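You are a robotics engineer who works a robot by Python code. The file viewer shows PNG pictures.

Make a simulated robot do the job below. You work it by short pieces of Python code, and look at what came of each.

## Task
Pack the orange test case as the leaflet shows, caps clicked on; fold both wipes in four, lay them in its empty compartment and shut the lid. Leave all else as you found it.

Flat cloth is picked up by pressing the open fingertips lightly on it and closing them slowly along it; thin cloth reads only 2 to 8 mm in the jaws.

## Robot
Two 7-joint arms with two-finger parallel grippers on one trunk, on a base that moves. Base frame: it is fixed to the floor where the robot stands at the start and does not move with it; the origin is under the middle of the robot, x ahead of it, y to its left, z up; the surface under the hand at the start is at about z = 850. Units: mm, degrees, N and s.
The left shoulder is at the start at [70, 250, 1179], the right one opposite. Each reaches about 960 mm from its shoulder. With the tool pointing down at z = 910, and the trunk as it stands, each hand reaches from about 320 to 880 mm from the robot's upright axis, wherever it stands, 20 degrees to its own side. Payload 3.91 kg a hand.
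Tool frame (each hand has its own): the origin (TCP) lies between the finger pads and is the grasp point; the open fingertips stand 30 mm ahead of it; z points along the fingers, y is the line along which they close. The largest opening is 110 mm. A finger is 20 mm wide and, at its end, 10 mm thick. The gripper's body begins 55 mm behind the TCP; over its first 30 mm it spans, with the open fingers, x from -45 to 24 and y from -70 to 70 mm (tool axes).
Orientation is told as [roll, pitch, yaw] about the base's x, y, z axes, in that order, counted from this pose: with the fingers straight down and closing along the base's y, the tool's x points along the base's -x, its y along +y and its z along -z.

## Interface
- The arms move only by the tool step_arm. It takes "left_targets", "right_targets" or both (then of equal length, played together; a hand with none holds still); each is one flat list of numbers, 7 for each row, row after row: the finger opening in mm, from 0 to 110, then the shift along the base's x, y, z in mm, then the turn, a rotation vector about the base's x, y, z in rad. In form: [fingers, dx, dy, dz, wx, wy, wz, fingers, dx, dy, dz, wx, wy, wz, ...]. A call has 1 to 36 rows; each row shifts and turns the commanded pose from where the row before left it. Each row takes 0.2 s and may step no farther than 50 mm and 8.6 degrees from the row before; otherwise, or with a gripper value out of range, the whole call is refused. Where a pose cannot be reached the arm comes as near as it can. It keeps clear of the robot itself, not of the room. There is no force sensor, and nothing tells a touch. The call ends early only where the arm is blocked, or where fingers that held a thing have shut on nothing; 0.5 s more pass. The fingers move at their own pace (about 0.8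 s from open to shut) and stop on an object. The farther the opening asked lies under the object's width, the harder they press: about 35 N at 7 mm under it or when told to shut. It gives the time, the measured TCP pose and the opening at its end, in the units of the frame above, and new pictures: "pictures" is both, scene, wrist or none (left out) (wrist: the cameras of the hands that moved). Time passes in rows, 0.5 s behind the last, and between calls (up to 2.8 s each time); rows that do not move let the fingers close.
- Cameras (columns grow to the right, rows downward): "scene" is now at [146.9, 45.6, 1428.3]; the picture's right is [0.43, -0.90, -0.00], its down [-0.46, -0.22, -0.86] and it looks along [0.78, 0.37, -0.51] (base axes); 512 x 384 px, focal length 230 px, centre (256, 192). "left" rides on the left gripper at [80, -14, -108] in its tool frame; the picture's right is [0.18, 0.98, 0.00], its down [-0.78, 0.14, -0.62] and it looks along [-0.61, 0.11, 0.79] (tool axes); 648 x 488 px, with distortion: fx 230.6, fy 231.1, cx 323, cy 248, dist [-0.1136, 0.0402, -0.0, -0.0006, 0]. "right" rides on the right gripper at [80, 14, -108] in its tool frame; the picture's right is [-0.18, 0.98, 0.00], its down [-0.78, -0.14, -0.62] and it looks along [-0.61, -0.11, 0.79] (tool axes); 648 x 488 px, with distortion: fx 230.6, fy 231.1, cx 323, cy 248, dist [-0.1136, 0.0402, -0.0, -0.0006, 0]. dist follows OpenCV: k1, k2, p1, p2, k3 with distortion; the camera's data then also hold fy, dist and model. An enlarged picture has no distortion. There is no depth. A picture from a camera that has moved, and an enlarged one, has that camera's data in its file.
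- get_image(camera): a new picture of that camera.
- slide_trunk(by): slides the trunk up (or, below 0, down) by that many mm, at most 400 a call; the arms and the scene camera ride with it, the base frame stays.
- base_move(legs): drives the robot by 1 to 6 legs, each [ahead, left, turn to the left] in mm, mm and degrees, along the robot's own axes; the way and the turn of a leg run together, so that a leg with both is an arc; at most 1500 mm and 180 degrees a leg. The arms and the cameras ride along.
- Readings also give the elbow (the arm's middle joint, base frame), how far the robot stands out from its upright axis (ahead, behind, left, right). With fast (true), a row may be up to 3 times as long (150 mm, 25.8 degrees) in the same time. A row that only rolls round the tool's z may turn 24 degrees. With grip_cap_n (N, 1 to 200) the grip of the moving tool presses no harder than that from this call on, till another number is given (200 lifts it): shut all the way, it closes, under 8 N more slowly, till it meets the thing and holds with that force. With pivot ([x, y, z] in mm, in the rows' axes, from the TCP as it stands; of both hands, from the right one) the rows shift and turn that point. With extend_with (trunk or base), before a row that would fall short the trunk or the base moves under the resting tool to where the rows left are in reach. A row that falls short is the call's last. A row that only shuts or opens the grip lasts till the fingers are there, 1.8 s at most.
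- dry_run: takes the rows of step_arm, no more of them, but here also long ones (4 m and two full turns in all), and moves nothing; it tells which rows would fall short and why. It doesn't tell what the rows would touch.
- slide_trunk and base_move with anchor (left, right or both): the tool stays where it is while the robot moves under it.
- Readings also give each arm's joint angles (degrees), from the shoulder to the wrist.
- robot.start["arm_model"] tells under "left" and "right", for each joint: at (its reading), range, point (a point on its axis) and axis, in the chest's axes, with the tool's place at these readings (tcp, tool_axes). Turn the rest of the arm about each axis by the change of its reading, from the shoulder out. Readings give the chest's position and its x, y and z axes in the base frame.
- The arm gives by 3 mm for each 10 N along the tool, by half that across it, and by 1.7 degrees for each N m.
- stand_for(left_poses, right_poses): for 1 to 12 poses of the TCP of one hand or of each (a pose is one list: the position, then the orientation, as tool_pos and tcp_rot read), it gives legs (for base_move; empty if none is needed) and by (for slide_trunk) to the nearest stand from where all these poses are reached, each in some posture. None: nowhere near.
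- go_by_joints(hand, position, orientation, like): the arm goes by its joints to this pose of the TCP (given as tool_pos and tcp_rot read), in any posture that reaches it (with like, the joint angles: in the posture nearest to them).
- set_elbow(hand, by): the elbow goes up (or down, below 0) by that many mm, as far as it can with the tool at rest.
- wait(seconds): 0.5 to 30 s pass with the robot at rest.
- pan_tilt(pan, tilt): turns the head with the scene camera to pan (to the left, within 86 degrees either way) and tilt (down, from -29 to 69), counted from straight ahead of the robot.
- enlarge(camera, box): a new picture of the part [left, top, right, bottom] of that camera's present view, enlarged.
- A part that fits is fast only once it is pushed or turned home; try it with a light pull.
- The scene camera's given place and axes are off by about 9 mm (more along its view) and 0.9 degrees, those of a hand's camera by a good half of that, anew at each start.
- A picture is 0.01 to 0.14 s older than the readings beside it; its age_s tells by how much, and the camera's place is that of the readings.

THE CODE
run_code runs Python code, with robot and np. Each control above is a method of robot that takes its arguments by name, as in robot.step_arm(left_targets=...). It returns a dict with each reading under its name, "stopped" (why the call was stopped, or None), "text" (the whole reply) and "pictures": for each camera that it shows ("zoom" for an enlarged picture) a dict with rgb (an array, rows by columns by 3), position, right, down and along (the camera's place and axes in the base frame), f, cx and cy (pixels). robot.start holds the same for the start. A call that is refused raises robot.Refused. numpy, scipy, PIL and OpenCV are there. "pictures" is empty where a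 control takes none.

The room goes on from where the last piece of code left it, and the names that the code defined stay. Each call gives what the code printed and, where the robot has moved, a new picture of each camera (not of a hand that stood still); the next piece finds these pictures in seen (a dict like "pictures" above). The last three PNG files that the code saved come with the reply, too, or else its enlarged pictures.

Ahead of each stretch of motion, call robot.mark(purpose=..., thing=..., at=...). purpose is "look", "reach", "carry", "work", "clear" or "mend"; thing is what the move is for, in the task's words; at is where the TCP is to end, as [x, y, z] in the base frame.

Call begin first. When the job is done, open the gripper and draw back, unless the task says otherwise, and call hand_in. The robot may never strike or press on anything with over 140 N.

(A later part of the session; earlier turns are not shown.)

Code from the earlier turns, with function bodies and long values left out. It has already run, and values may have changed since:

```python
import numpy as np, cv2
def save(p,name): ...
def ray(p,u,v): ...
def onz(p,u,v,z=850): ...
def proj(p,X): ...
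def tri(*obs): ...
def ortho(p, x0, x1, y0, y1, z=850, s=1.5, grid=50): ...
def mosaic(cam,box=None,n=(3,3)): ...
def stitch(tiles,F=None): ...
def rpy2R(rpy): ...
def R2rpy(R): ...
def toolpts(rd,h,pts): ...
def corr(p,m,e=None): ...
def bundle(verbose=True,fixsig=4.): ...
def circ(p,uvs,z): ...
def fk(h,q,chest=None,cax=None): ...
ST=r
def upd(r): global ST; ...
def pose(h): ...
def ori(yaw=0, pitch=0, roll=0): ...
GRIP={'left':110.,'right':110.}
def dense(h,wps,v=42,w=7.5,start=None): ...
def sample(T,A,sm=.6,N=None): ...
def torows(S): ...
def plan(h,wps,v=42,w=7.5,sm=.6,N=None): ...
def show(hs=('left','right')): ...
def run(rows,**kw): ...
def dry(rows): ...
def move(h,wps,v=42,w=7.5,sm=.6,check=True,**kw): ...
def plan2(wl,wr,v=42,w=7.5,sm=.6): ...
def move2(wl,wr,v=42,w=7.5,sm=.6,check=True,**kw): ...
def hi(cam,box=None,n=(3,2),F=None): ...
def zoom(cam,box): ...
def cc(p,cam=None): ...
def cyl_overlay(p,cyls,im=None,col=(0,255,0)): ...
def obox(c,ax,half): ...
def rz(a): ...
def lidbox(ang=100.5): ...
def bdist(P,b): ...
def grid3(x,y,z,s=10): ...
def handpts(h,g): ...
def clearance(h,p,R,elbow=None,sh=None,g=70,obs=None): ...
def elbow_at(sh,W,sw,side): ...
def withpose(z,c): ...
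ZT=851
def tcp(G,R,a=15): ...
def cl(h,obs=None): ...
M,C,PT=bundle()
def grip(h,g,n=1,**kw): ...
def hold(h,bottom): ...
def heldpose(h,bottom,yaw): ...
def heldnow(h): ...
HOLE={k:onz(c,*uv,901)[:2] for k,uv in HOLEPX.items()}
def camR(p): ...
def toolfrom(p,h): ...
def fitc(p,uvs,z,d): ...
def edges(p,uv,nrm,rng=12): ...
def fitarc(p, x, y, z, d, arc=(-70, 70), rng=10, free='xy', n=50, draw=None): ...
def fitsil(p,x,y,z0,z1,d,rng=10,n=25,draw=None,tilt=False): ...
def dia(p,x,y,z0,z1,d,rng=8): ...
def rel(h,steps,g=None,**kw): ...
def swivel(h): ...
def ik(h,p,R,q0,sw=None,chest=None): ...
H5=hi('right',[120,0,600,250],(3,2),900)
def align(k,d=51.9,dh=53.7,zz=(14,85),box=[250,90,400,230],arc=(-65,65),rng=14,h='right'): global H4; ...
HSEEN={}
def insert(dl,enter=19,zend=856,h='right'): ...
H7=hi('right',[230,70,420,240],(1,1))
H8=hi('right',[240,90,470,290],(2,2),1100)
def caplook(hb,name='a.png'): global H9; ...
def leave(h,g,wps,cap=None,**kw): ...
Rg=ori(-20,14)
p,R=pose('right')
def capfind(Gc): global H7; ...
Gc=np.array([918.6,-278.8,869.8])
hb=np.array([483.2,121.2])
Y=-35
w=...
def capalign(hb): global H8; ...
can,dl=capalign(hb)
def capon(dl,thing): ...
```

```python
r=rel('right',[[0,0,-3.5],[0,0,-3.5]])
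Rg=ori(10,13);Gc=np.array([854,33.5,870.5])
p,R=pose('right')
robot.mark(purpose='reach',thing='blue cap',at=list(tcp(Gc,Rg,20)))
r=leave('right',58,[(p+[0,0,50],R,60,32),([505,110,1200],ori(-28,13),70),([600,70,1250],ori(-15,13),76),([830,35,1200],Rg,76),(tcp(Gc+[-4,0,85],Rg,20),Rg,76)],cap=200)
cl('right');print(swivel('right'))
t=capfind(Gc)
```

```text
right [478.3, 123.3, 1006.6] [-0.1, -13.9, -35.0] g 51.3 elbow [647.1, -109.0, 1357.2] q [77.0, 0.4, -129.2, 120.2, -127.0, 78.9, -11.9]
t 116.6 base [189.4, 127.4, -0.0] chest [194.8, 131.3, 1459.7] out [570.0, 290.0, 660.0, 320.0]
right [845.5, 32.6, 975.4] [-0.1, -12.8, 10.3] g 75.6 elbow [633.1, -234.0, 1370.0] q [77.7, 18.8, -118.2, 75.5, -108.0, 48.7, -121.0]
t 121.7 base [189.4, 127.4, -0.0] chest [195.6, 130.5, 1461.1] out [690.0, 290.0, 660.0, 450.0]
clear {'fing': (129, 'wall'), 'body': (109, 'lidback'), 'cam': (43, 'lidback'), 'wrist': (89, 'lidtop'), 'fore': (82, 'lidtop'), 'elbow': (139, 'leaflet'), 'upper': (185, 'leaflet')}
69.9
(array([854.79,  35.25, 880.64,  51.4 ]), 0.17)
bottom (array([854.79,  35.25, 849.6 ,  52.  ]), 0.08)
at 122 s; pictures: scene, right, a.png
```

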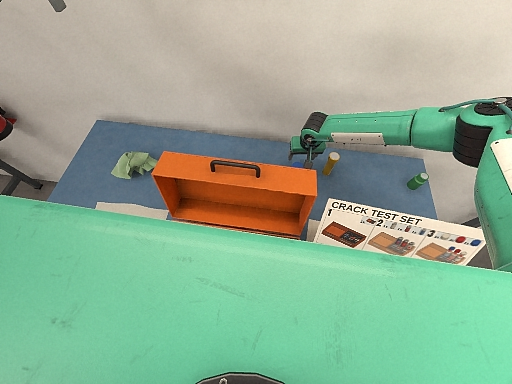

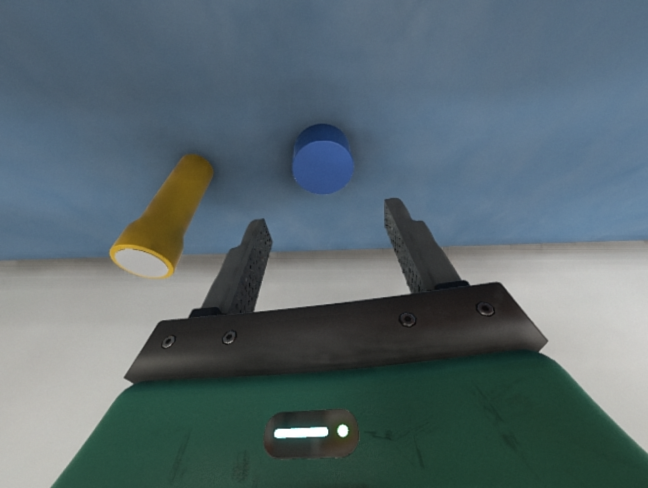

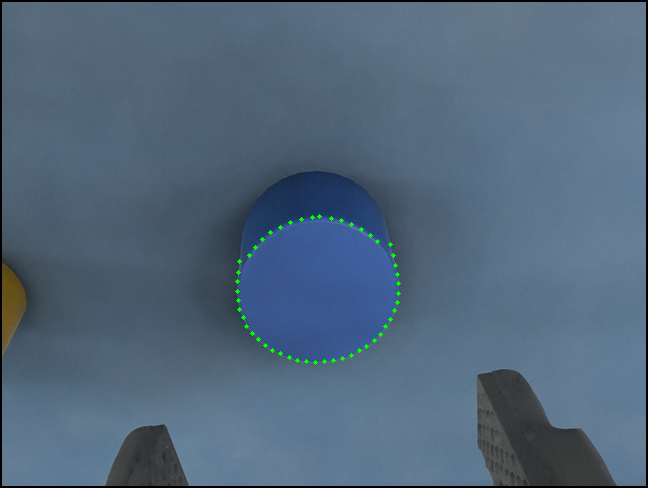

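```python
Gc=np.array([854.6,35.2,870.2])
r=move('right',[(tcp(Gc+[-1,0,25],Rg,20),Rg,68),(tcp(Gc,Rg,20),Rg,64)],v=30)
cl('right')
r=grip('right',0,grip_cap_n=8)
assert 46<ST['right_gripper_width']<53
hold('right',[854.6,35.2,850.3])
hb=np.array([481.6,192.5]);Y=-32
robot.mark(purpose='carry',thing='blue cap',at=list(heldpose('right',[*hb,970],Y)[0]))
w=[heldpose('right',[855,35,930],10)+(0,32),heldpose('right',[850,35,1110],10),heldpose('right',[740,55,1205],0),heldpose('right',[570,100,1215],-18),heldpose('right',[500,170,1165],-28),heldpose('right',[*hb,1050],Y),heldpose('right',[*hb,990],Y)+(0,30)]
r=move('right',w)
cl('right');print(swivel('right'),heldnow('right'))
can,dl=capalign(hb)
```

```text
right [850.4, 34.4, 889.3] [-0.2, -13.3, 9.7] g 65.7 elbow [622.1, -198.1, 1310.0] q [68.8, 13.5, -118.8, 61.7, -109.0, 42.6, -124.6]
t 123.1 base [189.4, 127.4, -0.0] chest [195.7, 130.7, 1461.1] out [690.0, 290.0, 660.0, 410.0]
clear {'fing': (126, 'wall'), 'body': (113, 'wall'), 'cam': (63, 'lidback'), 'wrist': (99, 'lidback'), 'fore': (56, 'lidtop'), 'elbow': (75, 'leaflet'), 'upper': (124, 'leaflet')}
right [850.1, 34.6, 889.3] [0.0, -13.0, 9.6] g 50.4 elbow [622.1, -198.1, 1310.0] q [68.7, 13.5, -118.6, 61.5, -108.4, 42.7, -125.2]
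t 124.4 base [189.4, 127.4, -0.0] chest [195.5, 130.6, 1461.1] out [690.0, 290.0, 660.0, 410.0]
right [477.9, 194.5, 1028.9] [-0.3, -13.3, -31.6] g 50.7 elbow [645.0, -40.8, 1383.0] q [80.4, -9.3, -125.3, 114.2, -118.3, 77.3, -15.1]
t 129.7 base [189.4, 127.4, -0.0] chest [194.6, 131.6, 1459.0] out [570.0, 290.0, 660.0, 320.0]
clear {'fing': (66, 'lidbot'), 'body': (47, 'lidtop'), 'cam': (147, 'lidtop'), 'wrist': (79, 'lidtop'), 'fore': (91, 'lidtop'), 'elbow': (105, 'lidtop'), 'upper': (170, 'lidtop')}
77.0 (array([481.75, 191.71, 989.93]), array([-0.  ,  0.01,  1.  ]))
can (array([481.39, 192.58,   0.  ,   0.  ]), 0.07)
cap top (array([ 483.07,  191.46, 1019.93,   51.4 ]), 0.09) cap bottom (array([481.8 , 192.5 , 989.93,  52.  ]), 0.07) delta [-1.05  0.6 ]
at 130 s; pictures: scene, right, a.png
```

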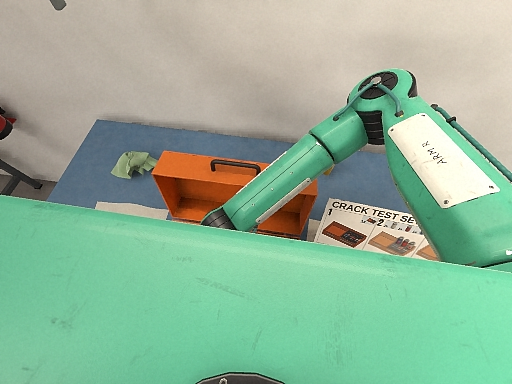

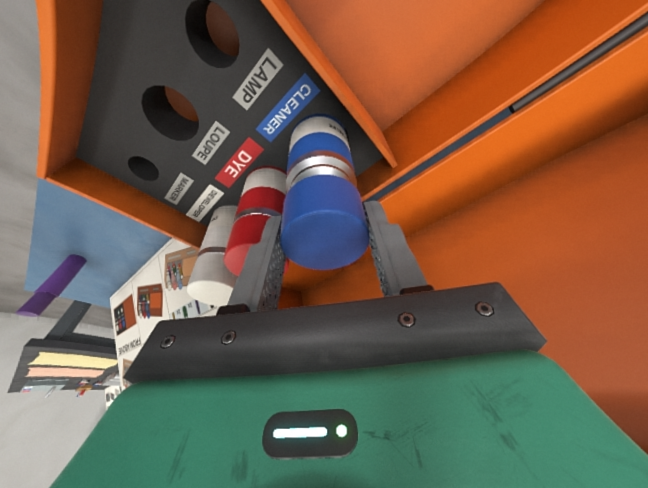

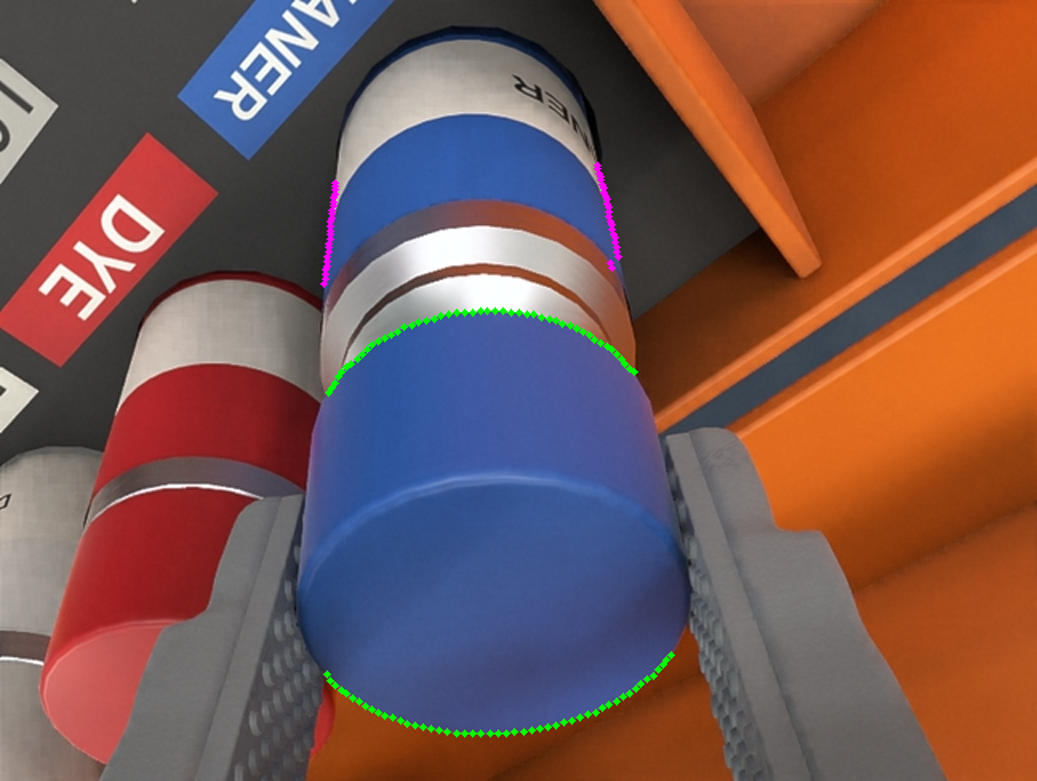

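```python
zz=capon(dl*.8,'blue cap');cl('right');print(swivel('right'))
```

```text
right [477.1, 195.3, 1008.9] [-0.2, -13.3, -31.6] g 51.0 elbow [639.1, -52.0, 1351.0] q [75.6, -7.7, -125.1, 112.0, -122.0, 79.2, -17.1]
t 130.9 base [189.4, 127.4, -0.0] chest [194.8, 131.5, 1460.3] out [570.0, 290.0, 660.0, 310.0]
right [477.0, 195.0, 1005.7] [0.0, -13.2, -31.5] g 50.7 elbow [638.1, -52.2, 1349.0] q [75.3, -7.7, -125.4, 111.6, -122.4, 78.9, -17.3]
t 132.1 base [189.4, 127.3, -0.0] chest [193.8, 130.8, 1460.5] out [570.0, 290.0, 660.0, 320.0]
right [476.8, 194.9, 1013.5] [-0.1, -13.2, -31.9] g 51.0 elbow [640.0, -54.0, 1354.0] q [75.9, -7.5, -124.7, 112.6, -121.7, 79.5, -16.7]
t 133.1 base [189.4, 127.4, -0.0] chest [194.5, 132.0, 1460.0] out [570.0, 290.0, 660.0, 310.0]
969.9250614087634 966.7160748383632 974.5164026407568
clear {'fing': (54, 'lidbot'), 'body': (51, 'lidtop'), 'cam': (151, 'lidtop'), 'wrist': (79, 'lidtop'), 'fore': (78, 'lidtop'), 'elbow': (80, 'lidtop'), 'upper': (146, 'lidtop')}
81.5
at 133 s; pictures: scene, right, a.png
```

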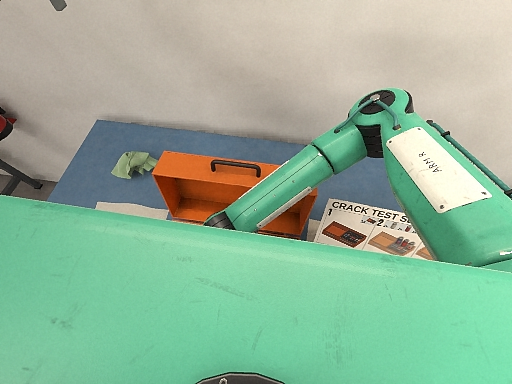

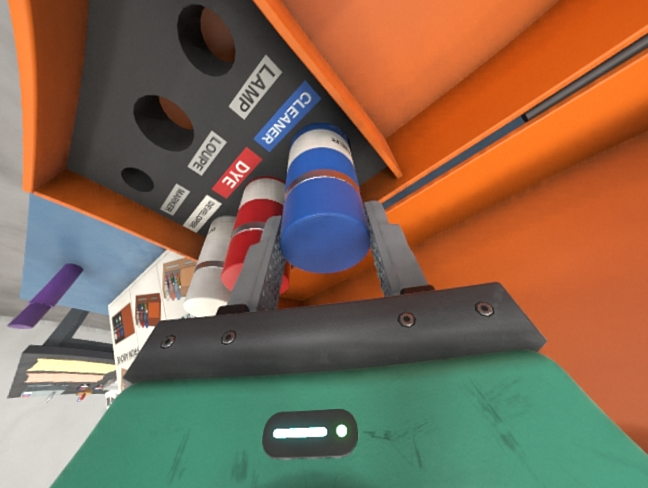

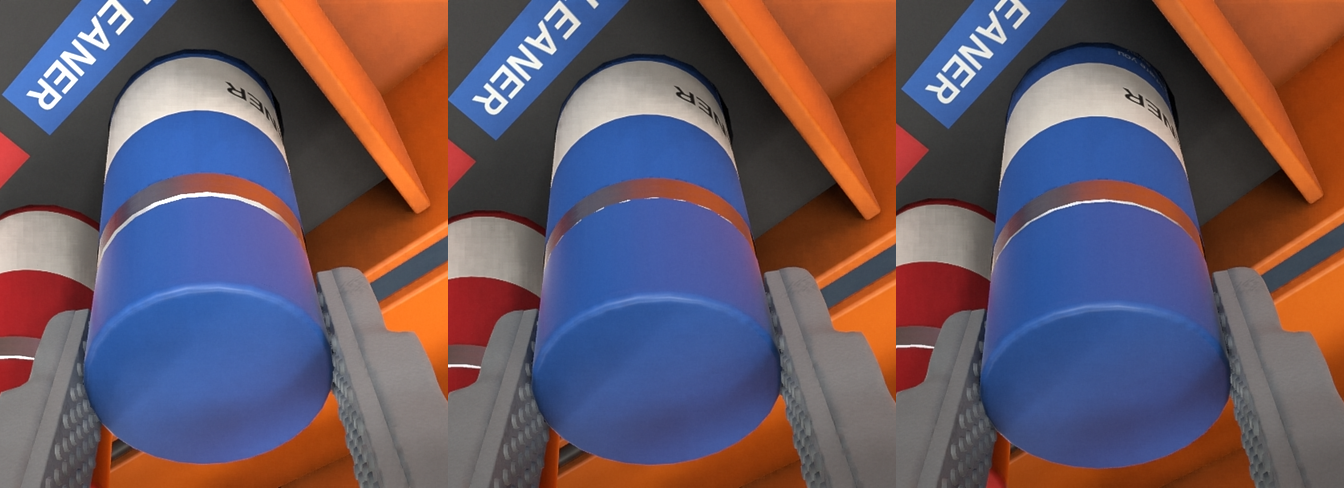

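```python
q0=[75,-7,-125,112,-122,79,-17]
for k,z in(('lamp',972),('loupe',942)):
  for yaw in(0,45,90,135,180):
    R=ori(yaw,15);p=np.array([*HOLE[k],z]);o=[]
    for sw in(60,80,90,100):
        q,cst=ik('right',p,R,q0[:6]+[-17-yaw if yaw<150 else 100],sw);pts,_=fk('right',q,np.array(ST['chest position']));kk=clearance('right',p,R,pts[3],pts[1],60)
        o.append('sw%d j2 %d j3 %d j5 %d j6 %d j7 %d cl %d%s'%(sw,q[1],q[2],q[4],q[5],q[6],min(kk['fore'][0],kk['elbow'][0],kk['upper'][0]),' X' if cst>1 else ''))
    print(k,yaw,' | '.join(o))
c=cc(H5);im=H5['rgb'].copy()
print('lamp',fitsil(c,868,-89,860,925,31.8,rng=14,draw=im),fitarc(c,868,-89,963,37,arc=(90,270),free='xyd',rng=14,draw=im))
print('loupe',fitsil(c,862,-441,856,895,41.3,rng=14,draw=im))
save(im,'a.png')
```

```text
lamp 0 sw60 j2 -33 j3 -145 j5 -129 j6 64 j7 -12 cl 110 | sw80 j2 -20 j3 -138 j5 -134 j6 78 j7 -24 cl 65 | sw90 j2 -14 j3 -134 j5 -138 j6 84 j7 -30 cl 40 | sw100 j2 -9 j3 -130 j5 -142 j6 89 j7 -37 cl 18
lamp 45 sw60 j2 -28 j3 -147 j5 -145 j6 60 j7 -50 cl 106 | sw80 j2 -14 j3 -139 j5 -147 j6 70 j7 -66 cl 57 | sw90 j2 -8 j3 -135 j5 -149 j6 75 j7 -74 cl 34 | sw100 j2 -3 j3 -130 j5 -151 j6 79 j7 -82 cl 21
lamp 90 sw60 j2 -20 j3 -146 j5 -150 j6 47 j7 -98 cl 101 | sw80 j2 -7 j3 -137 j5 -146 j6 57 j7 -117 cl 51 | sw90 j2 -1 j3 -132 j5 -146 j6 62 j7 -126 cl 35 | sw100 j2 4 j3 -127 j5 -147 j6 67 j7 -134 cl 32
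lamp 135 sw60 j2 -17 j3 -143 j5 -132 j6 36 j7 -160 cl 85 | sw80 j2 -4 j3 -134 j5 -129 j6 49 j7 -177 cl 55 | sw90 j2 1 j3 -128 j5 -129 j6 56 j7 -184 cl 38 | sw100 j2 6 j3 -122 j5 -131 j6 63 j7 -190 cl 32
lamp 180 sw60 j2 -19 j3 -141 j5 -105 j6 37 j7 135 cl 78 | sw80 j2 -7 j3 -131 j5 -110 j6 54 j7 127 cl 54 | sw90 j2 -2 j3 -126 j5 -113 j6 62 j7 123 cl 30 | sw100 j2 2 j3 -120 j5 -117 j6 69 j7 119 cl 13
loupe 0 sw60 j2 -27 j3 -154 j5 -141 j6 67 j7 -6 cl 83 | sw80 j2 -13 j3 -146 j5 -145 j6 78 j7 -21 cl 39 | sw90 j2 -6 j3 -141 j5 -148 j6 83 j7 -29 cl 24 | sw100 j2 0 j3 -136 j5 -152 j6 87 j7 -37 cl 27
loupe 45 sw60 j2 -20 j3 -155 j5 -157 j6 63 j7 -47 cl 70 | sw80 j2 -5 j3 -147 j5 -158 j6 70 j7 -65 cl 40 | sw90 j2 1 j3 -142 j5 -160 j6 73 j7 -74 cl 40 | sw100 j2 8 j3 -136 j5 -161 j6 77 j7 -83 cl 39
loupe 90 sw60 j2 -11 j3 -153 j5 -162 j6 50 j7 -98 cl 68 | sw80 j2 4 j3 -143 j5 -157 j6 56 j7 -119 cl 61 | sw90 j2 10 j3 -137 j5 -156 j6 60 j7 -129 cl 50 | sw100 j2 16 j3 -130 j5 -156 j6 64 j7 -138 cl 40
loupe 135 sw60 j2 -7 j3 -149 j5 -145 j6 37 j7 -159 cl 60 | sw80 j2 7 j3 -138 j5 -139 j6 49 j7 -179 cl 54 | sw90 j2 12 j3 -132 j5 -138 j6 55 j7 -188 cl 47 | sw100 j2 18 j3 -125 j5 -138 j6 61 j7 -196 cl 36
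loupe 180 sw60 j2 -10 j3 -147 j5 -119 j6 38 j7 138 cl 56 | sw80 j2 3 j3 -136 j5 -120 j6 53 j7 126 cl 41 | sw90 j2 8 j3 -129 j5 -122 j6 61 j7 121 cl 41 | sw100 j2 13 j3 -122 j5 -124 j6 68 j7 116 cl 32
lamp (array([868.66, -88.02,   0.  ,   0.  ]), 0.07) (array([870.73, -87.46, 963.  ,  39.02]), 0.05)
loupe (array([ 860.6 , -438.58,    0.  ,    0.  ]), 0.08)
at 133 s; pictures: none, as the robot has not moved
```

```python
r=rel('right',[[0,0,-4],[0,0,-3.5]])
Rg=ori(5,15);Gl=np.array([868.7,-88,952])
p,R=pose('right')
robot.mark(purpose='reach',thing='yellow lamp',at=list(tcp(Gl,Rg)))
r=leave('right',58,[(p+[0,0,50],R,60,32),([500,160,1190],ori(-25,13),62),([590,60,1245],ori(-12,14),62),([830,-75,1170],Rg,62),(tcp(Gl+[-4,0,80],Rg),Rg,62)],cap=200)
cl('right');print(swivel('right'))
H7=hi('right',[230,70,420,240],(1,1));c=cc(H7);im=H7['rgb'].copy()
v,e=fitsil(c,*Gl[:2],860,915,31.8,rng=14,draw=im);print(v,e);print(fitarc(c,*v[:2],966,38,arc=(90,270),free='zd',rng=14,draw=im),fitarc(c,*v[:2],851,31.8,arc=(-60,60),free='z',rng=8,draw=im));save(im,'a.png')
```

```text
right [476.3, 195.0, 1005.6] [-0.1, -13.2, -31.9] g 51.0 elbow [638.0, -52.0, 1349.0] q [75.2, -7.7, -125.4, 111.7, -122.4, 79.0, -16.8]
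t 133.8 base [189.4, 127.4, -0.0] chest [194.7, 132.0, 1460.0] out [570.0, 290.0, 660.0, 310.0]
right [861.5, -88.8, 1047.0] [0.2, -15.1, 5.3] g 60.9 elbow [595.9, -335.0, 1419.2] q [84.5, 34.8, -116.6, 85.3, -106.9, 50.1, -124.8]
t 138.8 base [189.4, 127.4, -0.0] chest [195.6, 130.0, 1459.8] out [700.0, 290.0, 660.0, 550.0]
clear {'fing': (117, 'wall'), 'body': (109, 'wall'), 'cam': (97, 'lidtop'), 'wrist': (125, 'wall'), 'fore': (142, 'wall'), 'elbow': (185, 'leaflet'), 'upper': (230, 'leaflet')}
69.6
[867.74 -87.41   0.     0.  ] 0.1
(array([867.74, -87.41, 967.  ,  30.5 ]), 0.2) (array([867.74, -87.41, 852.73,  31.8 ]), 0.1)
at 139 s; pictures: scene, right, a.png
```

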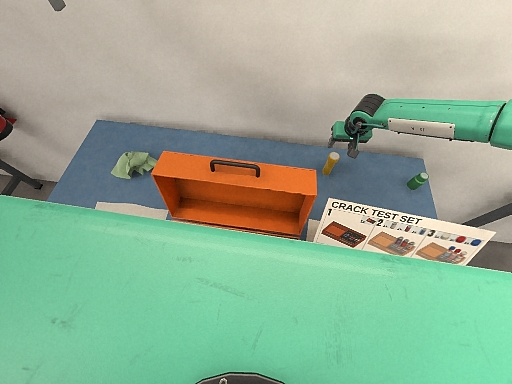

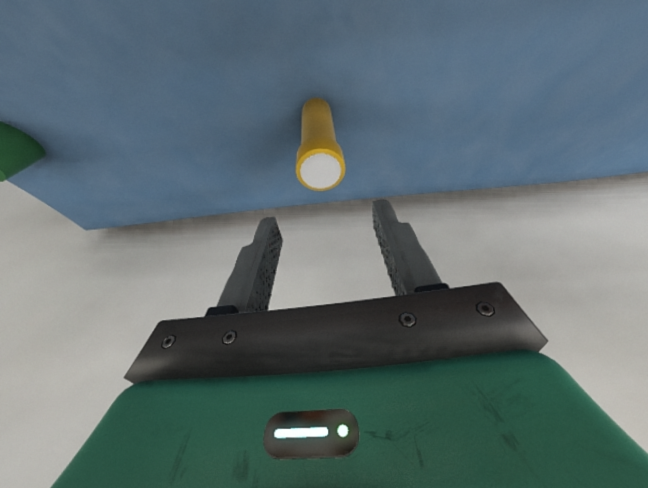

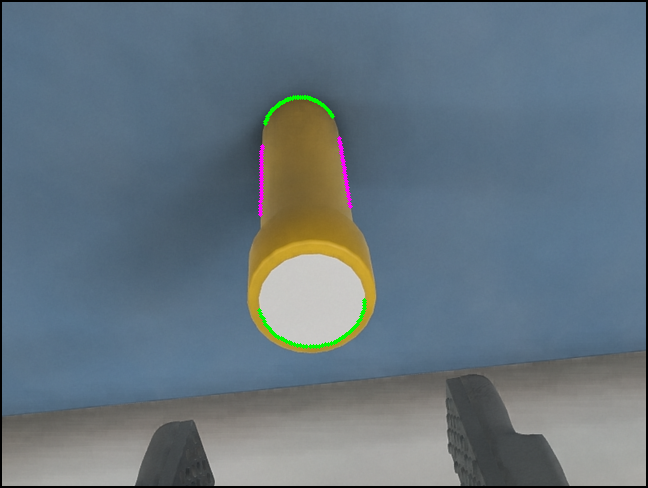

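```python
Gl=np.array([867.8,-87.4,953])
r=move('right',[(tcp(Gl+[-1,0,25],Rg),Rg,56),(tcp(Gl,Rg),Rg,52)],v=30)
r=grip('right',0,grip_cap_n=20)
assert 32<ST['right_gripper_width']<42
HB=zoom('right',[250,90,400,230]);c=cc(HB);v,e=fitsil(c,*Gl[:2],860,915,31.8,rng=10);print(v,e,fitsil(c,*v[:2],860,920,31.8,tilt=True))
hold('right',[*v[:2],ZT])
hb=HOLE['lamp']+[1.2,-.3];Y=100
robot.mark(purpose='carry',thing='yellow lamp',at=list(heldpose('right',[*hb,855],Y)[0]))
w=[heldpose('right',[866,-87,940],5)+(0,32),heldpose('right',[830,-70,1165],5),heldpose('right',[660,10,1205],25),heldpose('right',[520,120,1190],60),heldpose('right',[470,180,1085],85),heldpose('right',[385,192,1030],Y),heldpose('right',[*hb,965],Y),heldpose('right',[*hb,911],Y)+(0,30)]
r=move('right',w)
cl('right');print(swivel('right'),heldnow('right'))
HSEEN['lamp']=hb
dl=align('lamp',d=31.8,dh=34,zz=(8,60),rng=14,box=[265,100,385,200])
```

```text
right [863.8, -87.9, 967.3] [0.1, -14.9, 4.9] g 52.8 elbow [602.7, -307.9, 1372.9] q [77.4, 30.2, -118.5, 76.2, -108.7, 44.0, -125.1]
t 140.1 base [189.4, 127.4, -0.0] chest [195.6, 130.3, 1459.0] out [700.0, 290.0, 660.0, 520.0]
right [864.2, -87.1, 967.6] [0.0, -14.6, 5.0] g 38.1 elbow [603.9, -307.1, 1373.2] q [77.4, 30.0, -118.4, 76.0, -108.3, 44.2, -125.3]
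t 141.3 base [189.4, 127.4, -0.0] chest [195.6, 130.1, 1459.0] out [700.0, 290.0, 660.0, 520.0]
[868.08 -87.1    0.     0.  ] 0.05 (array([868.11, -87.09,   0.48,   0.13]), 0.04)
right [375.0, 188.4, 1027.3] [0.0, -14.8, 99.8] g 38.1 elbow [644.1, -77.0, 1357.9] q [76.9, -4.3, -131.1, 127.3, -139.1, 58.5, -130.8]
t 147.3 base [189.4, 127.4, -0.0] chest [194.4, 131.7, 1460.2] out [570.0, 290.0, 660.0, 310.0]
clear {'fing': (146, 'lidbot'), 'body': (125, 'lidtop'), 'cam': (167, 'lidR'), 'wrist': (150, 'lidtop'), 'fore': (104, 'lidtop'), 'elbow': (90, 'lidtop'), 'upper': (158, 'lidtop')}
80.6 (array([374.61, 192.67, 910.71]), array([ 0., -0.,  1.]))
held [375.59 191.25   0.     0.  ] 0.05 tilt [-0.16 -0.07] hole [373.94 193.04 901.    34.  ] 0.07 delta [-1.65  1.79]
at 147 s; pictures: scene, right, a.png
```

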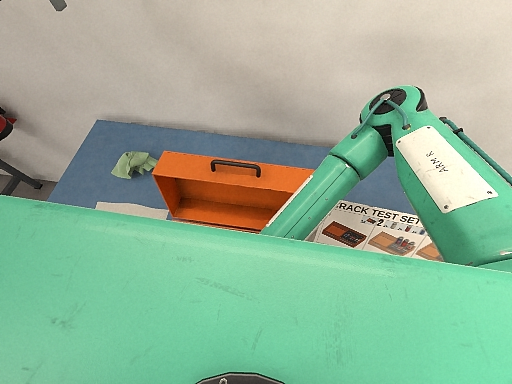

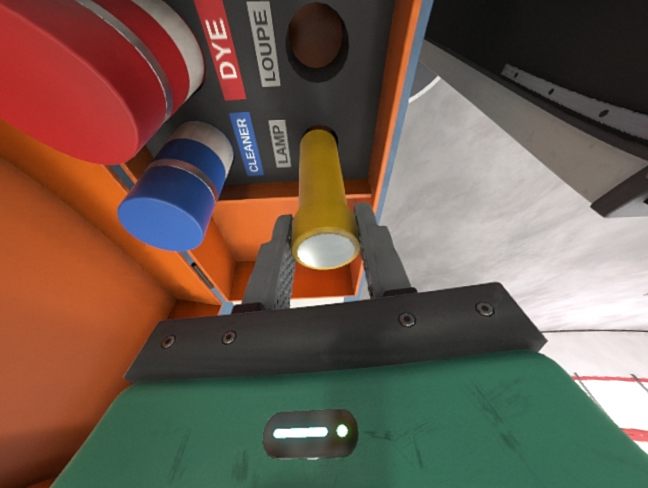

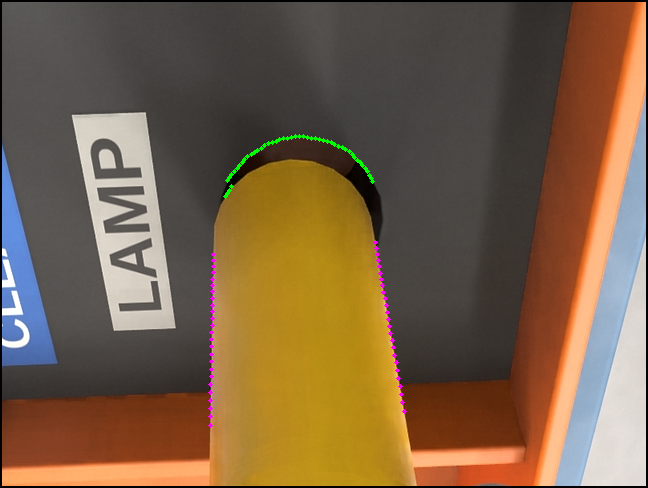

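```python
ok=insert([-1.6,1.4]);cl('right');print(swivel('right'))
save(zoom('right',[230,60,470,240]),'a.png')
```

```text
right [373.8, 189.2, 1008.0] [0.0, -14.8, 99.8] g 38.1 elbow [640.1, -76.0, 1343.1] q [74.9, -4.5, -132.8, 125.0, -141.1, 57.7, -130.9]
t 148.5 base [189.4, 127.4, -0.0] chest [194.4, 131.7, 1460.2] out [570.0, 290.0, 660.0, 310.0]
went 19.299999999999955 of 19
right [374.0, 189.4, 973.1] [0.0, -14.9, 99.8] g 38.1 elbow [630.0, -85.1, 1312.1] q [70.2, -3.3, -134.6, 120.7, -144.1, 56.7, -133.3]
t 149.7 base [189.4, 127.4, -0.0] chest [194.4, 131.3, 1459.9] out [570.0, 290.0, 660.0, 310.0]
(array([373.57, 193.87, 856.52]), array([ 0.  , -0.01,  1.  ]))
clear {'fing': (132, 'lidbot'), 'body': (120, 'lidbot'), 'cam': (154, 'leaflet'), 'wrist': (149, 'lidtop'), 'fore': (65, 'lidtop'), 'elbow': (46, 'lidtop'), 'upper': (120, 'lidtop')}
84.0
at 150 s; pictures: scene, right, a.png
```

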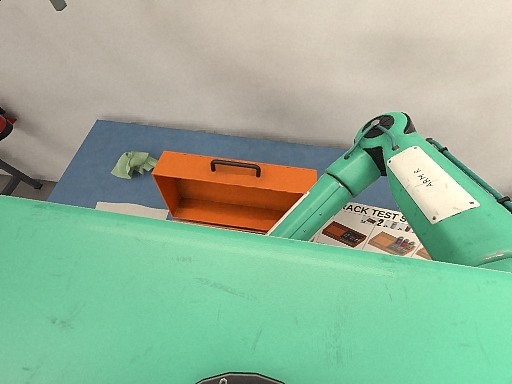

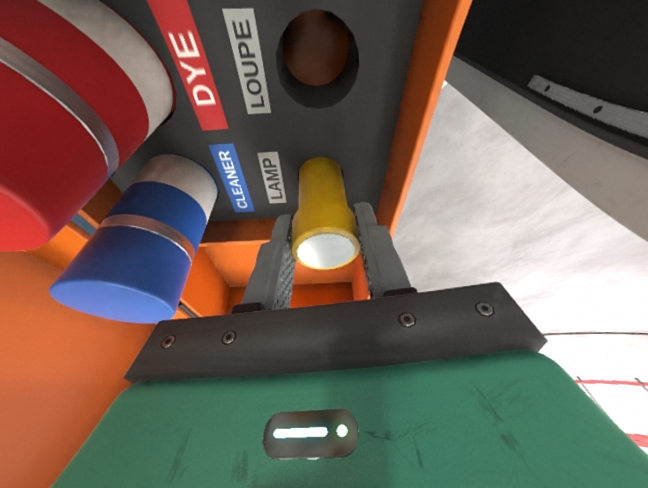

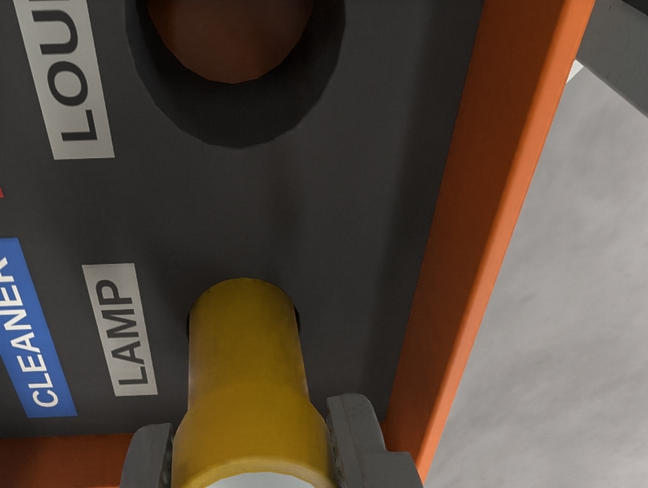

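```python
Rg=ori(-25,15);Gl=np.array([861,-439,917])
p,R=pose('right')
robot.mark(purpose='reach',thing='green loupe',at=list(tcp(Gl,Rg,20)))
r=leave('right',48,[(p+[0,0,70],R,50,32),([450,170,1130],ori(80,15),54),([520,90,1215],ori(45,15),56),([630,-90,1230],ori(5,15),56),([825,-415,1130],Rg,56),(tcp(Gl+[-4,2,80],Rg,20),Rg,56)],cap=200,w=8.2)
cl('right');print(swivel('right'))
H7=hi('right',[250,90,400,220],(1,1));c=cc(H7);im=H7['rgb'].copy()
v,e=fitsil(c,*Gl[:2],856,895,41.5,rng=16,draw=im);print(v,e);print(fitarc(c,*v[:2],851,41.5,arc=(-60,60),free='z',rng=8,draw=im))
save(cyl_overlay(c,[(*v[:2],926,33),(*v[:2],903,41.5)],im,(255,255,0)),'a.png')
```

```text
right [851.6, -436.0, 1016.1] [0.1, -14.9, -25.1] g 54.0 elbow [494.0, -441.0, 1404.0] q [77.6, 55.4, -113.8, 64.9, -93.0, 44.2, -139.1]
t 156.4 base [189.4, 127.4, -0.0] chest [194.6, 128.7, 1463.9] out [690.0, 290.0, 660.0, 650.0]
clear {'fing': (116, 'wall'), 'body': (98, 'wall'), 'cam': (141, 'leaflet'), 'wrist': (131, 'wall'), 'fore': (147, 'wall'), 'elbow': (154, 'leaflet'), 'upper': (225, 'leaflet')}
63.4
[ 861.56 -438.52    0.      0.  ] 0.11
(array([ 861.56, -438.52,  853.14,   41.5 ]), 0.07)
at 156 s; pictures: scene, right, a.png
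```

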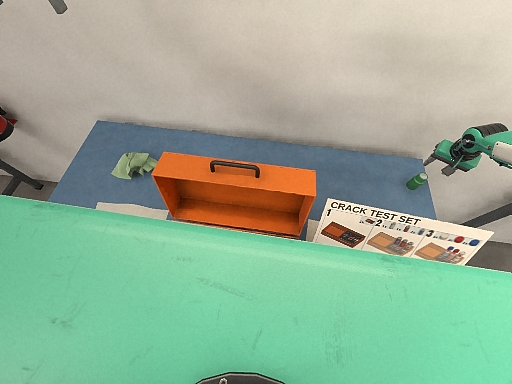

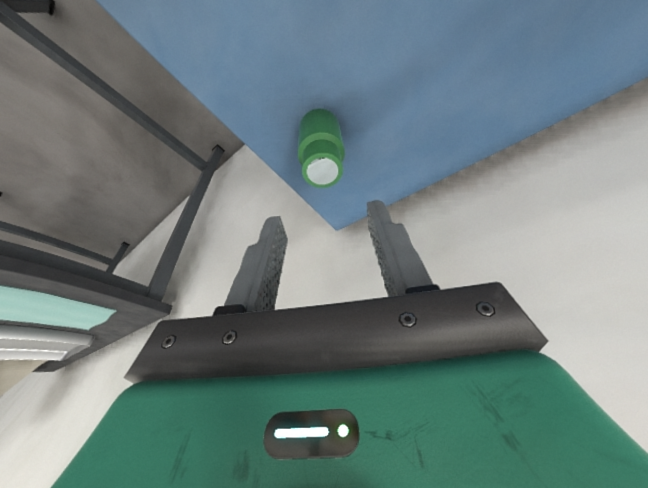

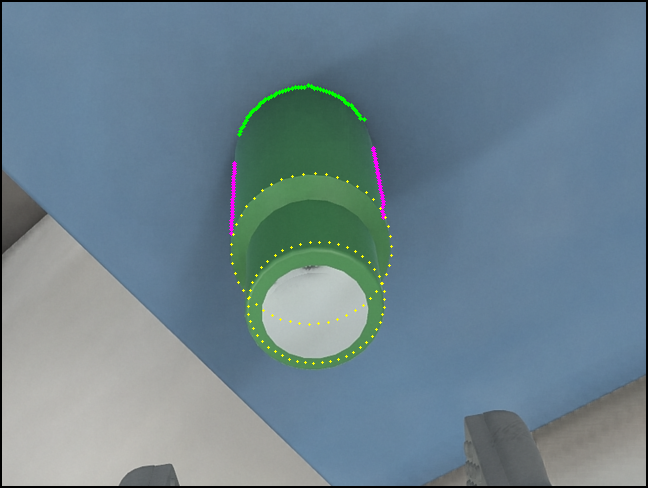

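```python
Gl=np.array([861.7,-438.6,920])
r=move('right',[(tcp(Gl+[-1,0,25],Rg,20),Rg,50),(tcp(Gl,Rg,20),Rg,48)],v=30)
cl('right')
r=grip('right',0,grip_cap_n=20)
assert 28<ST['right_gripper_width']<43
HB=zoom('right',[265,120,385,230]);c=cc(HB);v,e=fitsil(c,*Gl[:2],856,893,41.5,rng=10);print(v,e,fitsil(c,*v[:2],856,893,41.5,tilt=True))
hold('right',[*v[:2],ZT])
hb=HOLE['loupe']+[0,.8];Y=100
robot.mark(purpose='carry',thing='green loupe',at=list(heldpose('right',[*hb,855],Y)[0]))
w=[heldpose('right',[859,-437,940],-25)+(0,32),heldpose('right',[810,-390,1140],-22),heldpose('right',[640,-70,1200],15),heldpose('right',[525,70,1175],55),heldpose('right',[470,135,1075],85),heldpose('right',[385,125,1025],Y),heldpose('right',[*hb,975],Y),heldpose('right',[*hb,911],Y)+(0,30)]
r=move('right',w)
cl('right');print(swivel('right'),heldnow('right'))
HSEEN['loupe']=hb
dl=align('loupe',d=41.7,dh=43.9,zz=(6,42),rng=14,box=[265,110,385,210])
```

```text
right [857.6, -436.9, 939.2] [-0.3, -14.9, -25.0] g 47.1 elbow [516.8, -407.2, 1352.9] q [68.2, 48.1, -111.4, 52.0, -88.6, 38.6, -144.6]
t 158.4 base [189.4, 127.4, -0.0] chest [195.1, 128.7, 1463.8] out [700.0, 290.0, 660.0, 620.0]
clear {'fing': (112, 'wall'), 'body': (92, 'wall'), 'cam': (158, 'leaflet'), 'wrist': (125, 'wall'), 'fore': (108, 'leaflet'), 'elbow': (97, 'leaflet'), 'upper': (170, 'leaflet')}
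right [857.5, -435.7, 939.9] [0.0, -15.0, -24.7] g 32.7 elbow [516.1, -408.0, 1353.1] q [68.1, 48.3, -111.3, 52.4, -88.6, 38.4, -144.9]
t 159.7 base [189.4, 127.4, -0.0] chest [194.9, 128.8, 1463.8] out [700.0, 290.0, 660.0, 620.0]
[ 862.66 -437.73    0.      0.  ] 0.09 (array([ 862.68, -437.72,    1.59,   -1.39]), 0.04)
right [375.3, 117.0, 999.2] [-0.1, -15.2, 99.6] g 32.7 elbow [624.9, -181.9, 1310.1] q [69.2, 10.7, -134.4, 130.8, -150.1, 60.7, -138.6]
t 167.5 base [189.4, 127.4, -0.0] chest [194.4, 130.7, 1463.0] out [570.0, 290.0, 660.0, 390.0]
clear {'fing': (141, 'lidbot'), 'body': (125, 'lidR'), 'cam': (141, 'leaflet'), 'wrist': (150, 'lidtop'), 'fore': (94, 'lidtop'), 'elbow': (88, 'leaflet'), 'upper': (124, 'leaflet')}
86.8 (array([374.17, 122.74, 910.32]), array([-0., -0.,  1.]))
held [375.35 122.22   0.     0.  ] 0.03 tilt [ 0.01 -0.27] hole [375.36 121.88 901.    43.9 ] 0.09 delta [ 0.01 -0.34]
at 167 s; pictures: scene, right, a.png
```

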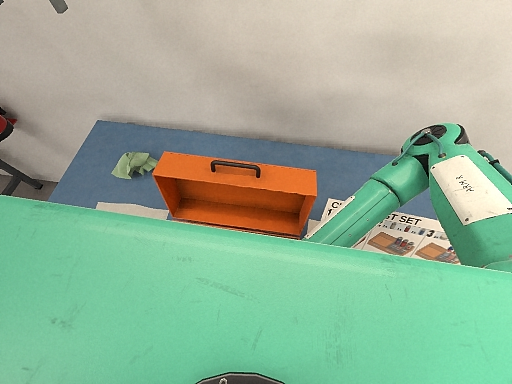

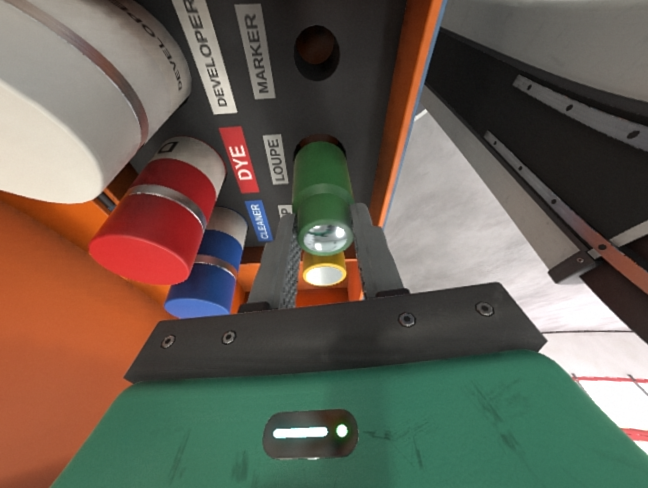

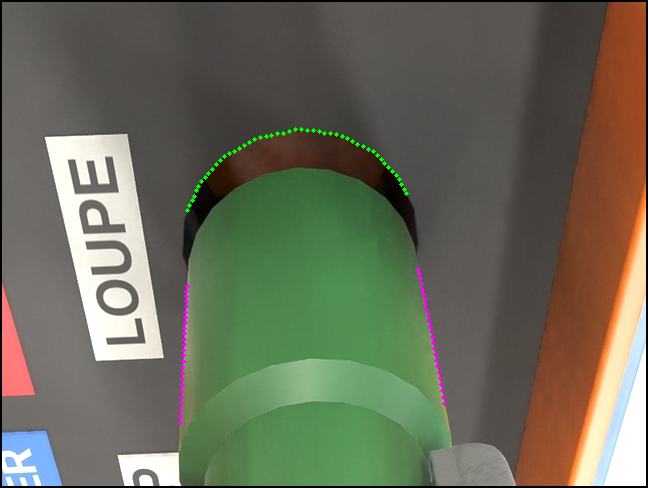

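```python
ok=insert([0,-.5],zend=856.5);cl('right');print(swivel('right'))
save(zoom('right',[230,60,470,240]),'a.png')
```

```text
right [375.6, 115.9, 980.4] [-0.1, -15.2, 99.6] g 32.7 elbow [620.0, -183.0, 1299.0] q [67.6, 10.8, -135.6, 128.4, -151.7, 59.3, -139.0]
t 168.6 base [189.4, 127.4, -0.0] chest [194.4, 130.7, 1463.0] out [570.0, 290.0, 660.0, 390.0]
went 18.800000000000068 of 19
right [376.0, 116.1, 945.8] [-0.1, -15.3, 99.6] g 32.7 elbow [601.0, -197.9, 1269.1] q [62.4, 13.0, -134.9, 123.5, -153.8, 57.9, -143.4]
t 169.8 base [189.4, 127.4, -0.0] chest [194.2, 130.7, 1462.8] out [570.0, 290.0, 660.0, 400.0]
(array([374.84, 121.99, 856.93]), array([-0.  , -0.01,  1.  ]))
clear {'fing': (131, 'lidbot'), 'body': (104, 'lidbot'), 'cam': (113, 'leaflet'), 'wrist': (145, 'lidR'), 'fore': (82, 'leaflet'), 'elbow': (52, 'leaflet'), 'upper': (80, 'leaflet')}
91.2
at 170 s; pictures: scene, right, a.png
```

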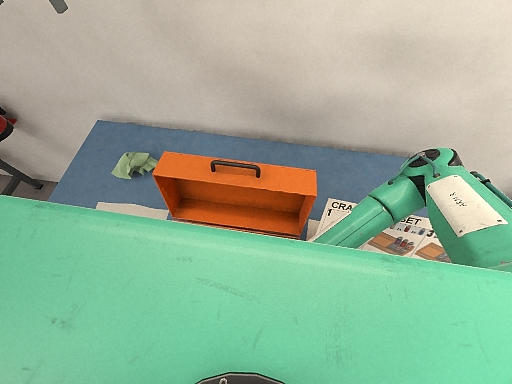

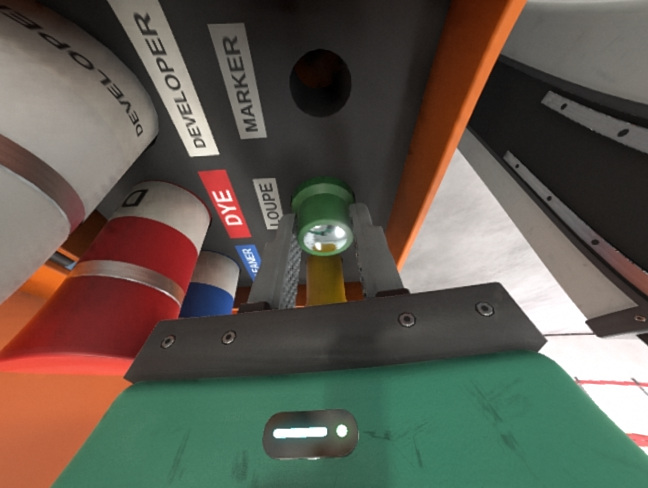

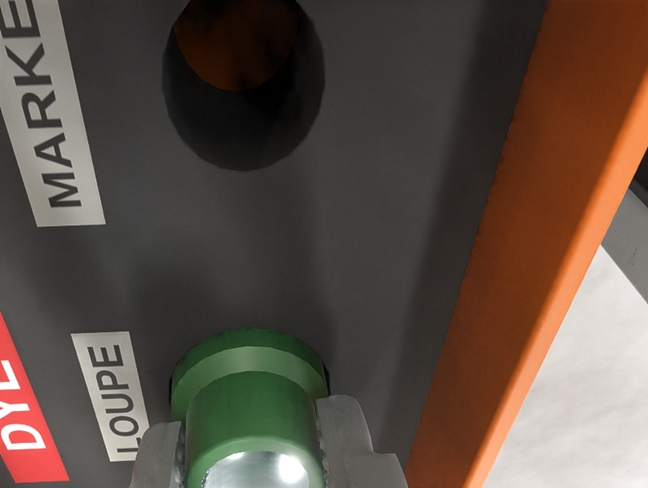

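```python
p,R=pose('right')
Rg=ori(0,0);Gm=np.array([344,-291,950])
robot.mark(purpose='reach',thing='purple marker',at=list(tcp(Gm,Rg)))
r=leave('right',42,[(p+[0,0,70],R,44,32),([385,85,1075],ori(85,10),50)],cap=200)
r=upd(robot.base_move(legs=[[-190,0,0]],anchor='right'));show();cl('right');print(swivel('right'))
r=move('right',[([360,-90,1085],ori(40,4),52),([345,-270,1080],Rg,52),(tcp(Gm+[0,0,75],Rg),Rg,52)])
cl('right');print(swivel('right'))
H7=hi('right',[240,50,400,220],(1,1));c=cc(H7);im=H7['rgb'].copy()
v,e=fitsil(c,*Gm[:2],860,915,25.8,rng=20,draw=im);print(v,e);print(fitarc(c,*v[:2],851,25.8,arc=(-60,60),free='z',rng=8,draw=im))
save(cyl_overlay(c,[(*v[:2],960,24),(*v[:2],930,25.8)],im,(255,255,0)),'a.png')
```

```text
right [384.5, 84.8, 1075.1] [0.2, -9.8, 85.4] g 48.9 elbow [623.0, -221.0, 1327.0] q [71.0, 16.6, -125.0, 141.9, -140.9, 75.7, -129.7]
t 171.9 base [189.4, 127.4, -0.0] chest [194.5, 130.6, 1463.7] out [570.0, 290.0, 660.0, 430.0]
left [521.8, 585.7, 1482.6] [-0.4, 0.3, -0.2] g 110.1 elbow [167.2, 708.1, 1671.0] q [-20.0, 123.3, 27.4, 98.4, 121.6, -88.9, 21.8]
right [386.9, 85.1, 1074.4] [0.3, -9.9, 85.4] g 48.9 elbow [437.9, -276.9, 1425.9] q [85.7, 25.2, -121.1, 122.3, -116.0, 55.6, -160.6]
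t 176.1 base [7.8, 128.2, -0.1] chest [6.3, 130.9, 1463.8] out [570.0, 290.0, 660.0, 480.0]
clear {'fing': (147, 'lidR'), 'body': (121, 'lidtop'), 'cam': (187, 'lidR'), 'wrist': (155, 'lidtop'), 'fore': (180, 'lidtop'), 'elbow': (236, 'leaflet'), 'upper': (269, 'leaflet')}
74.4
right [343.2, -292.3, 1040.5] [-0.1, 0.0, 0.1] g 51.9 elbow [132.9, -516.0, 1441.1] q [79.5, 82.9, -122.2, 124.5, -118.8, 57.0, -129.5]
t 179.5 base [7.9, 128.2, -0.1] chest [4.9, 129.2, 1463.4] out [570.0, 290.0, 660.0, 720.0]
clear {'fing': (143, 'leaflet'), 'body': (166, 'leaflet'), 'cam': (262, 'leaflet'), 'wrist': (189, 'leaflet'), 'fore': (219, 'leaflet'), 'elbow': (384, 'leaflet'), 'upper': (477, 'leaflet')}
65.6
[ 347.32 -293.73    0.      0.  ] 0.16
(array([ 347.32, -293.73,  849.3 ,   25.8 ]), 0.21)
at 180 s; pictures: scene, right, left, a.png
```

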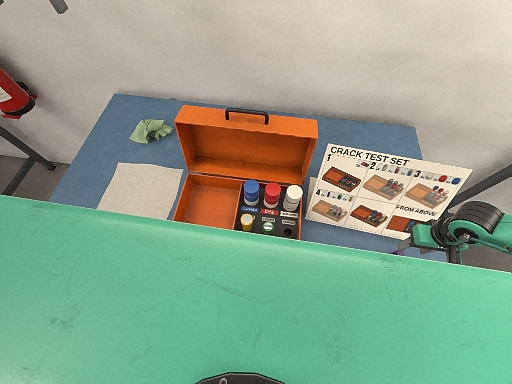

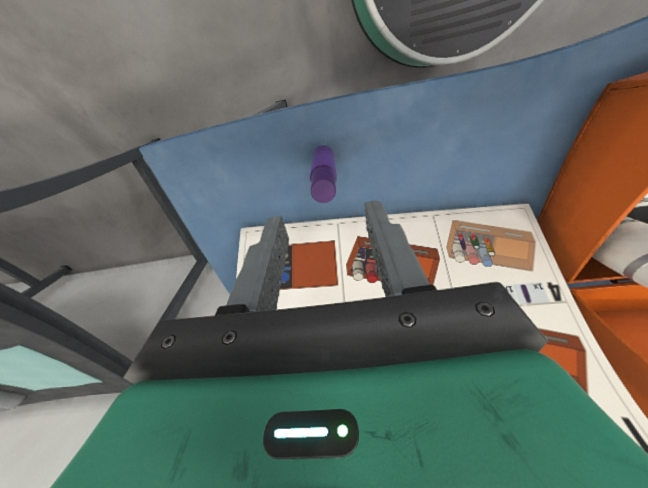

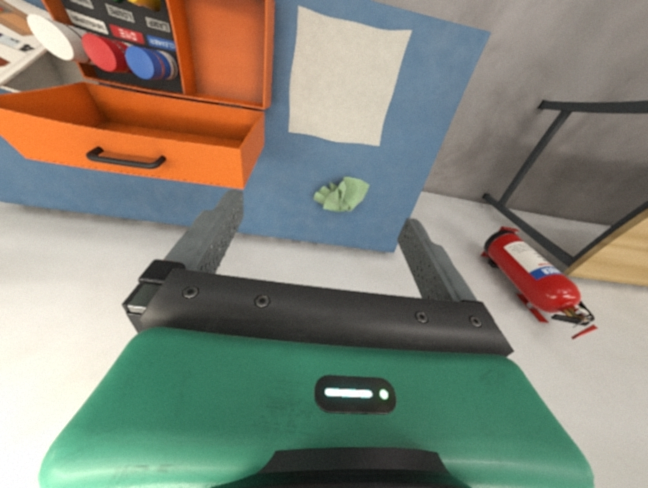

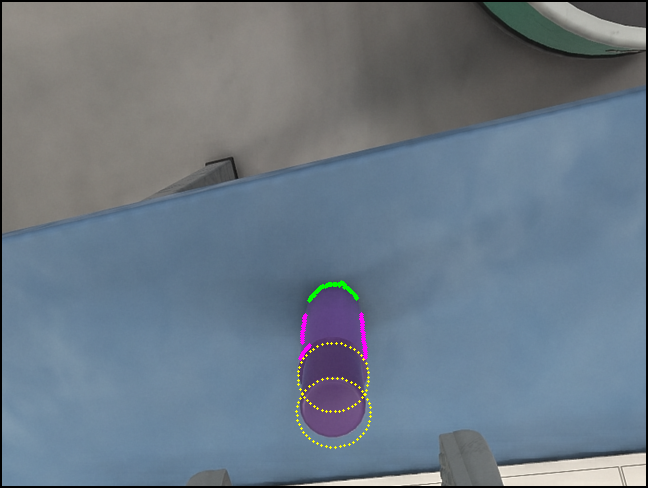

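```python
H7=zoom('right',[285,140,365,210]);c=cc(H7);im=H7['rgb'].copy()
v,e=fitsil(c,345,-293.7,856,905,25.8,rng=14,draw=im);print(v,e)
t=fitarc(c,*v[:2],955,21,arc=(100,260),free='zd',rng=16,draw=im);print(t)
print(fitarc(c,*v[:2],851,25.8,arc=(-60,60),free='z',rng=8,draw=im))
print('top tri',tri((C['HS3'],1449,953),(c,*proj(c,t[0][:3])[0])))
save(np.hstack([im,H7['rgb']]),'a.png')
```

```text
[ 346.55 -293.36    0.      0.  ] 0.08
(array([ 346.55, -293.36,  957.92,   20.34]), 0.21)
(array([ 346.55, -293.36,  853.6 ,   25.8 ]), 0.1)
top tri (array([ 345.9, -293.6,  954.4]), [2.0, 2.0])
at 180 s; pictures: a.png
```

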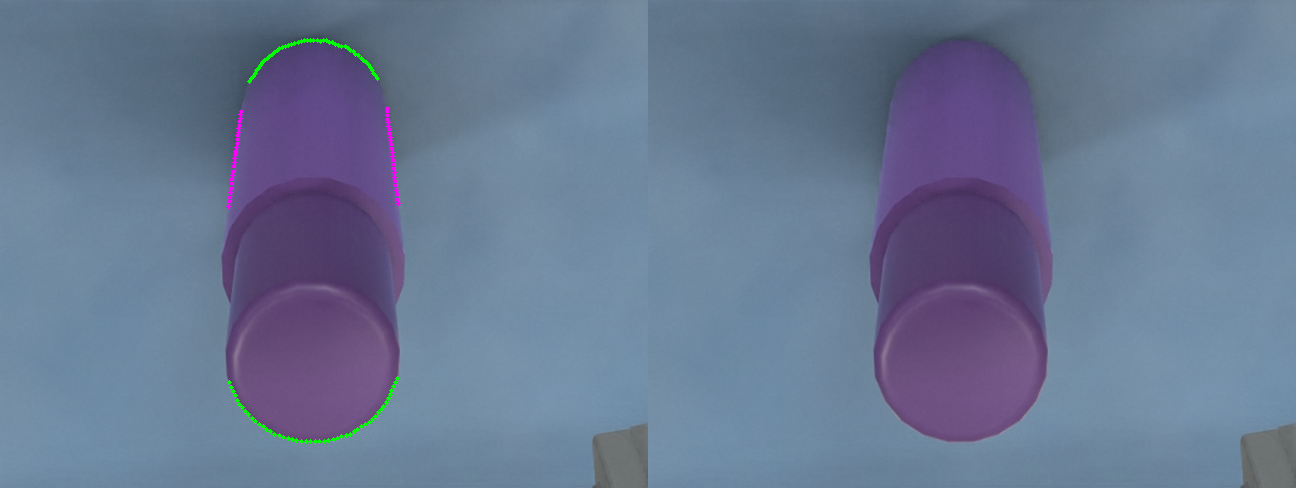

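```python
Gm=np.array([346.3,-293.4,946])
r=move('right',[(tcp(Gm+[0,0,25],Rg),Rg,42),(tcp(Gm,Rg),Rg,36)],v=30)
r=grip('right',0,grip_cap_n=18)
assert 17<ST['right_gripper_width']<27
HB=zoom('right',[285,120,365,210]);c=cc(HB);v,e=fitsil(c,*Gm[:2],856,915,25.8,rng=14);print(v,e,fitsil(c,*v[:2],856,915,25.8,tilt=True))
hold('right',[*v[:2],ZT])
hb=HOLE['marker']+[1.5,0];Y=0
robot.mark(purpose='carry',thing='purple marker',at=list(heldpose('right',[*hb,855],Y)[0]))
w=[heldpose('right',[346,-293,900],0)+(0,32),heldpose('right',[352,-200,975],0),heldpose('right',[372,10,985],Y),heldpose('right',[*hb,965],Y),heldpose('right',[*hb,911],Y)+(0,30)]
r=move('right',w)
cl('right');print(swivel('right'),heldnow('right'))
HSEEN['marker']=hb
dl=align('marker',d=25.8,dh=28,zz=(6,60),rng=18,box=[275,90,375,190])
```

```text
right [347.0, -292.4, 960.4] [0.0, 0.0, 0.0] g 37.8 elbow [183.0, -502.1, 1412.0] q [70.4, 74.3, -123.8, 114.9, -124.7, 47.1, -123.8]
t 180.9 base [7.9, 128.2, -0.1] chest [5.7, 129.2, 1463.2] out [570.0, 290.0, 660.0, 710.0]
right [346.9, -293.4, 960.2] [0.0, 0.2, 0.0] g 21.0 elbow [183.0, -502.1, 1412.0] q [70.5, 74.3, -123.7, 114.7, -124.2, 47.1, -124.3]
t 182.3 base [7.9, 128.2, -0.1] chest [5.5, 129.2, 1463.2] out [570.0, 290.0, 660.0, 710.0]
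[ 346.82 -293.67    0.      0.  ] 0.05 (array([ 346.86, -293.67,    0.63,    0.08]), 0.05)
right [377.7, 50.8, 1020.9] [0.1, 0.0, 0.1] g 21.0 elbow [403.1, -301.0, 1332.0] q [69.5, 29.2, -111.5, 118.5, -122.3, 72.6, -82.4]
t 185.7 base [7.9, 128.2, -0.1] chest [6.3, 131.1, 1463.6] out [570.0, 290.0, 660.0, 510.0]
clear {'fing': (131, 'leaflet'), 'body': (147, 'leaflet'), 'cam': (247, 'leaflet'), 'wrist': (155, 'lidtop'), 'fore': (167, 'lidtop'), 'elbow': (190, 'leaflet'), 'upper': (206, 'leaflet')}
87.9 (array([378.  ,  50.72, 911.7 ]), array([-0., -0.,  1.]))
held [377.76  50.67   0.     0.  ] 0.1 tilt [10.84 -2.02] hole [376.7   50.33 901.    28.  ] 0.08 delta [-1.06 -0.34]
at 186 s; pictures: scene, right, a.png
```

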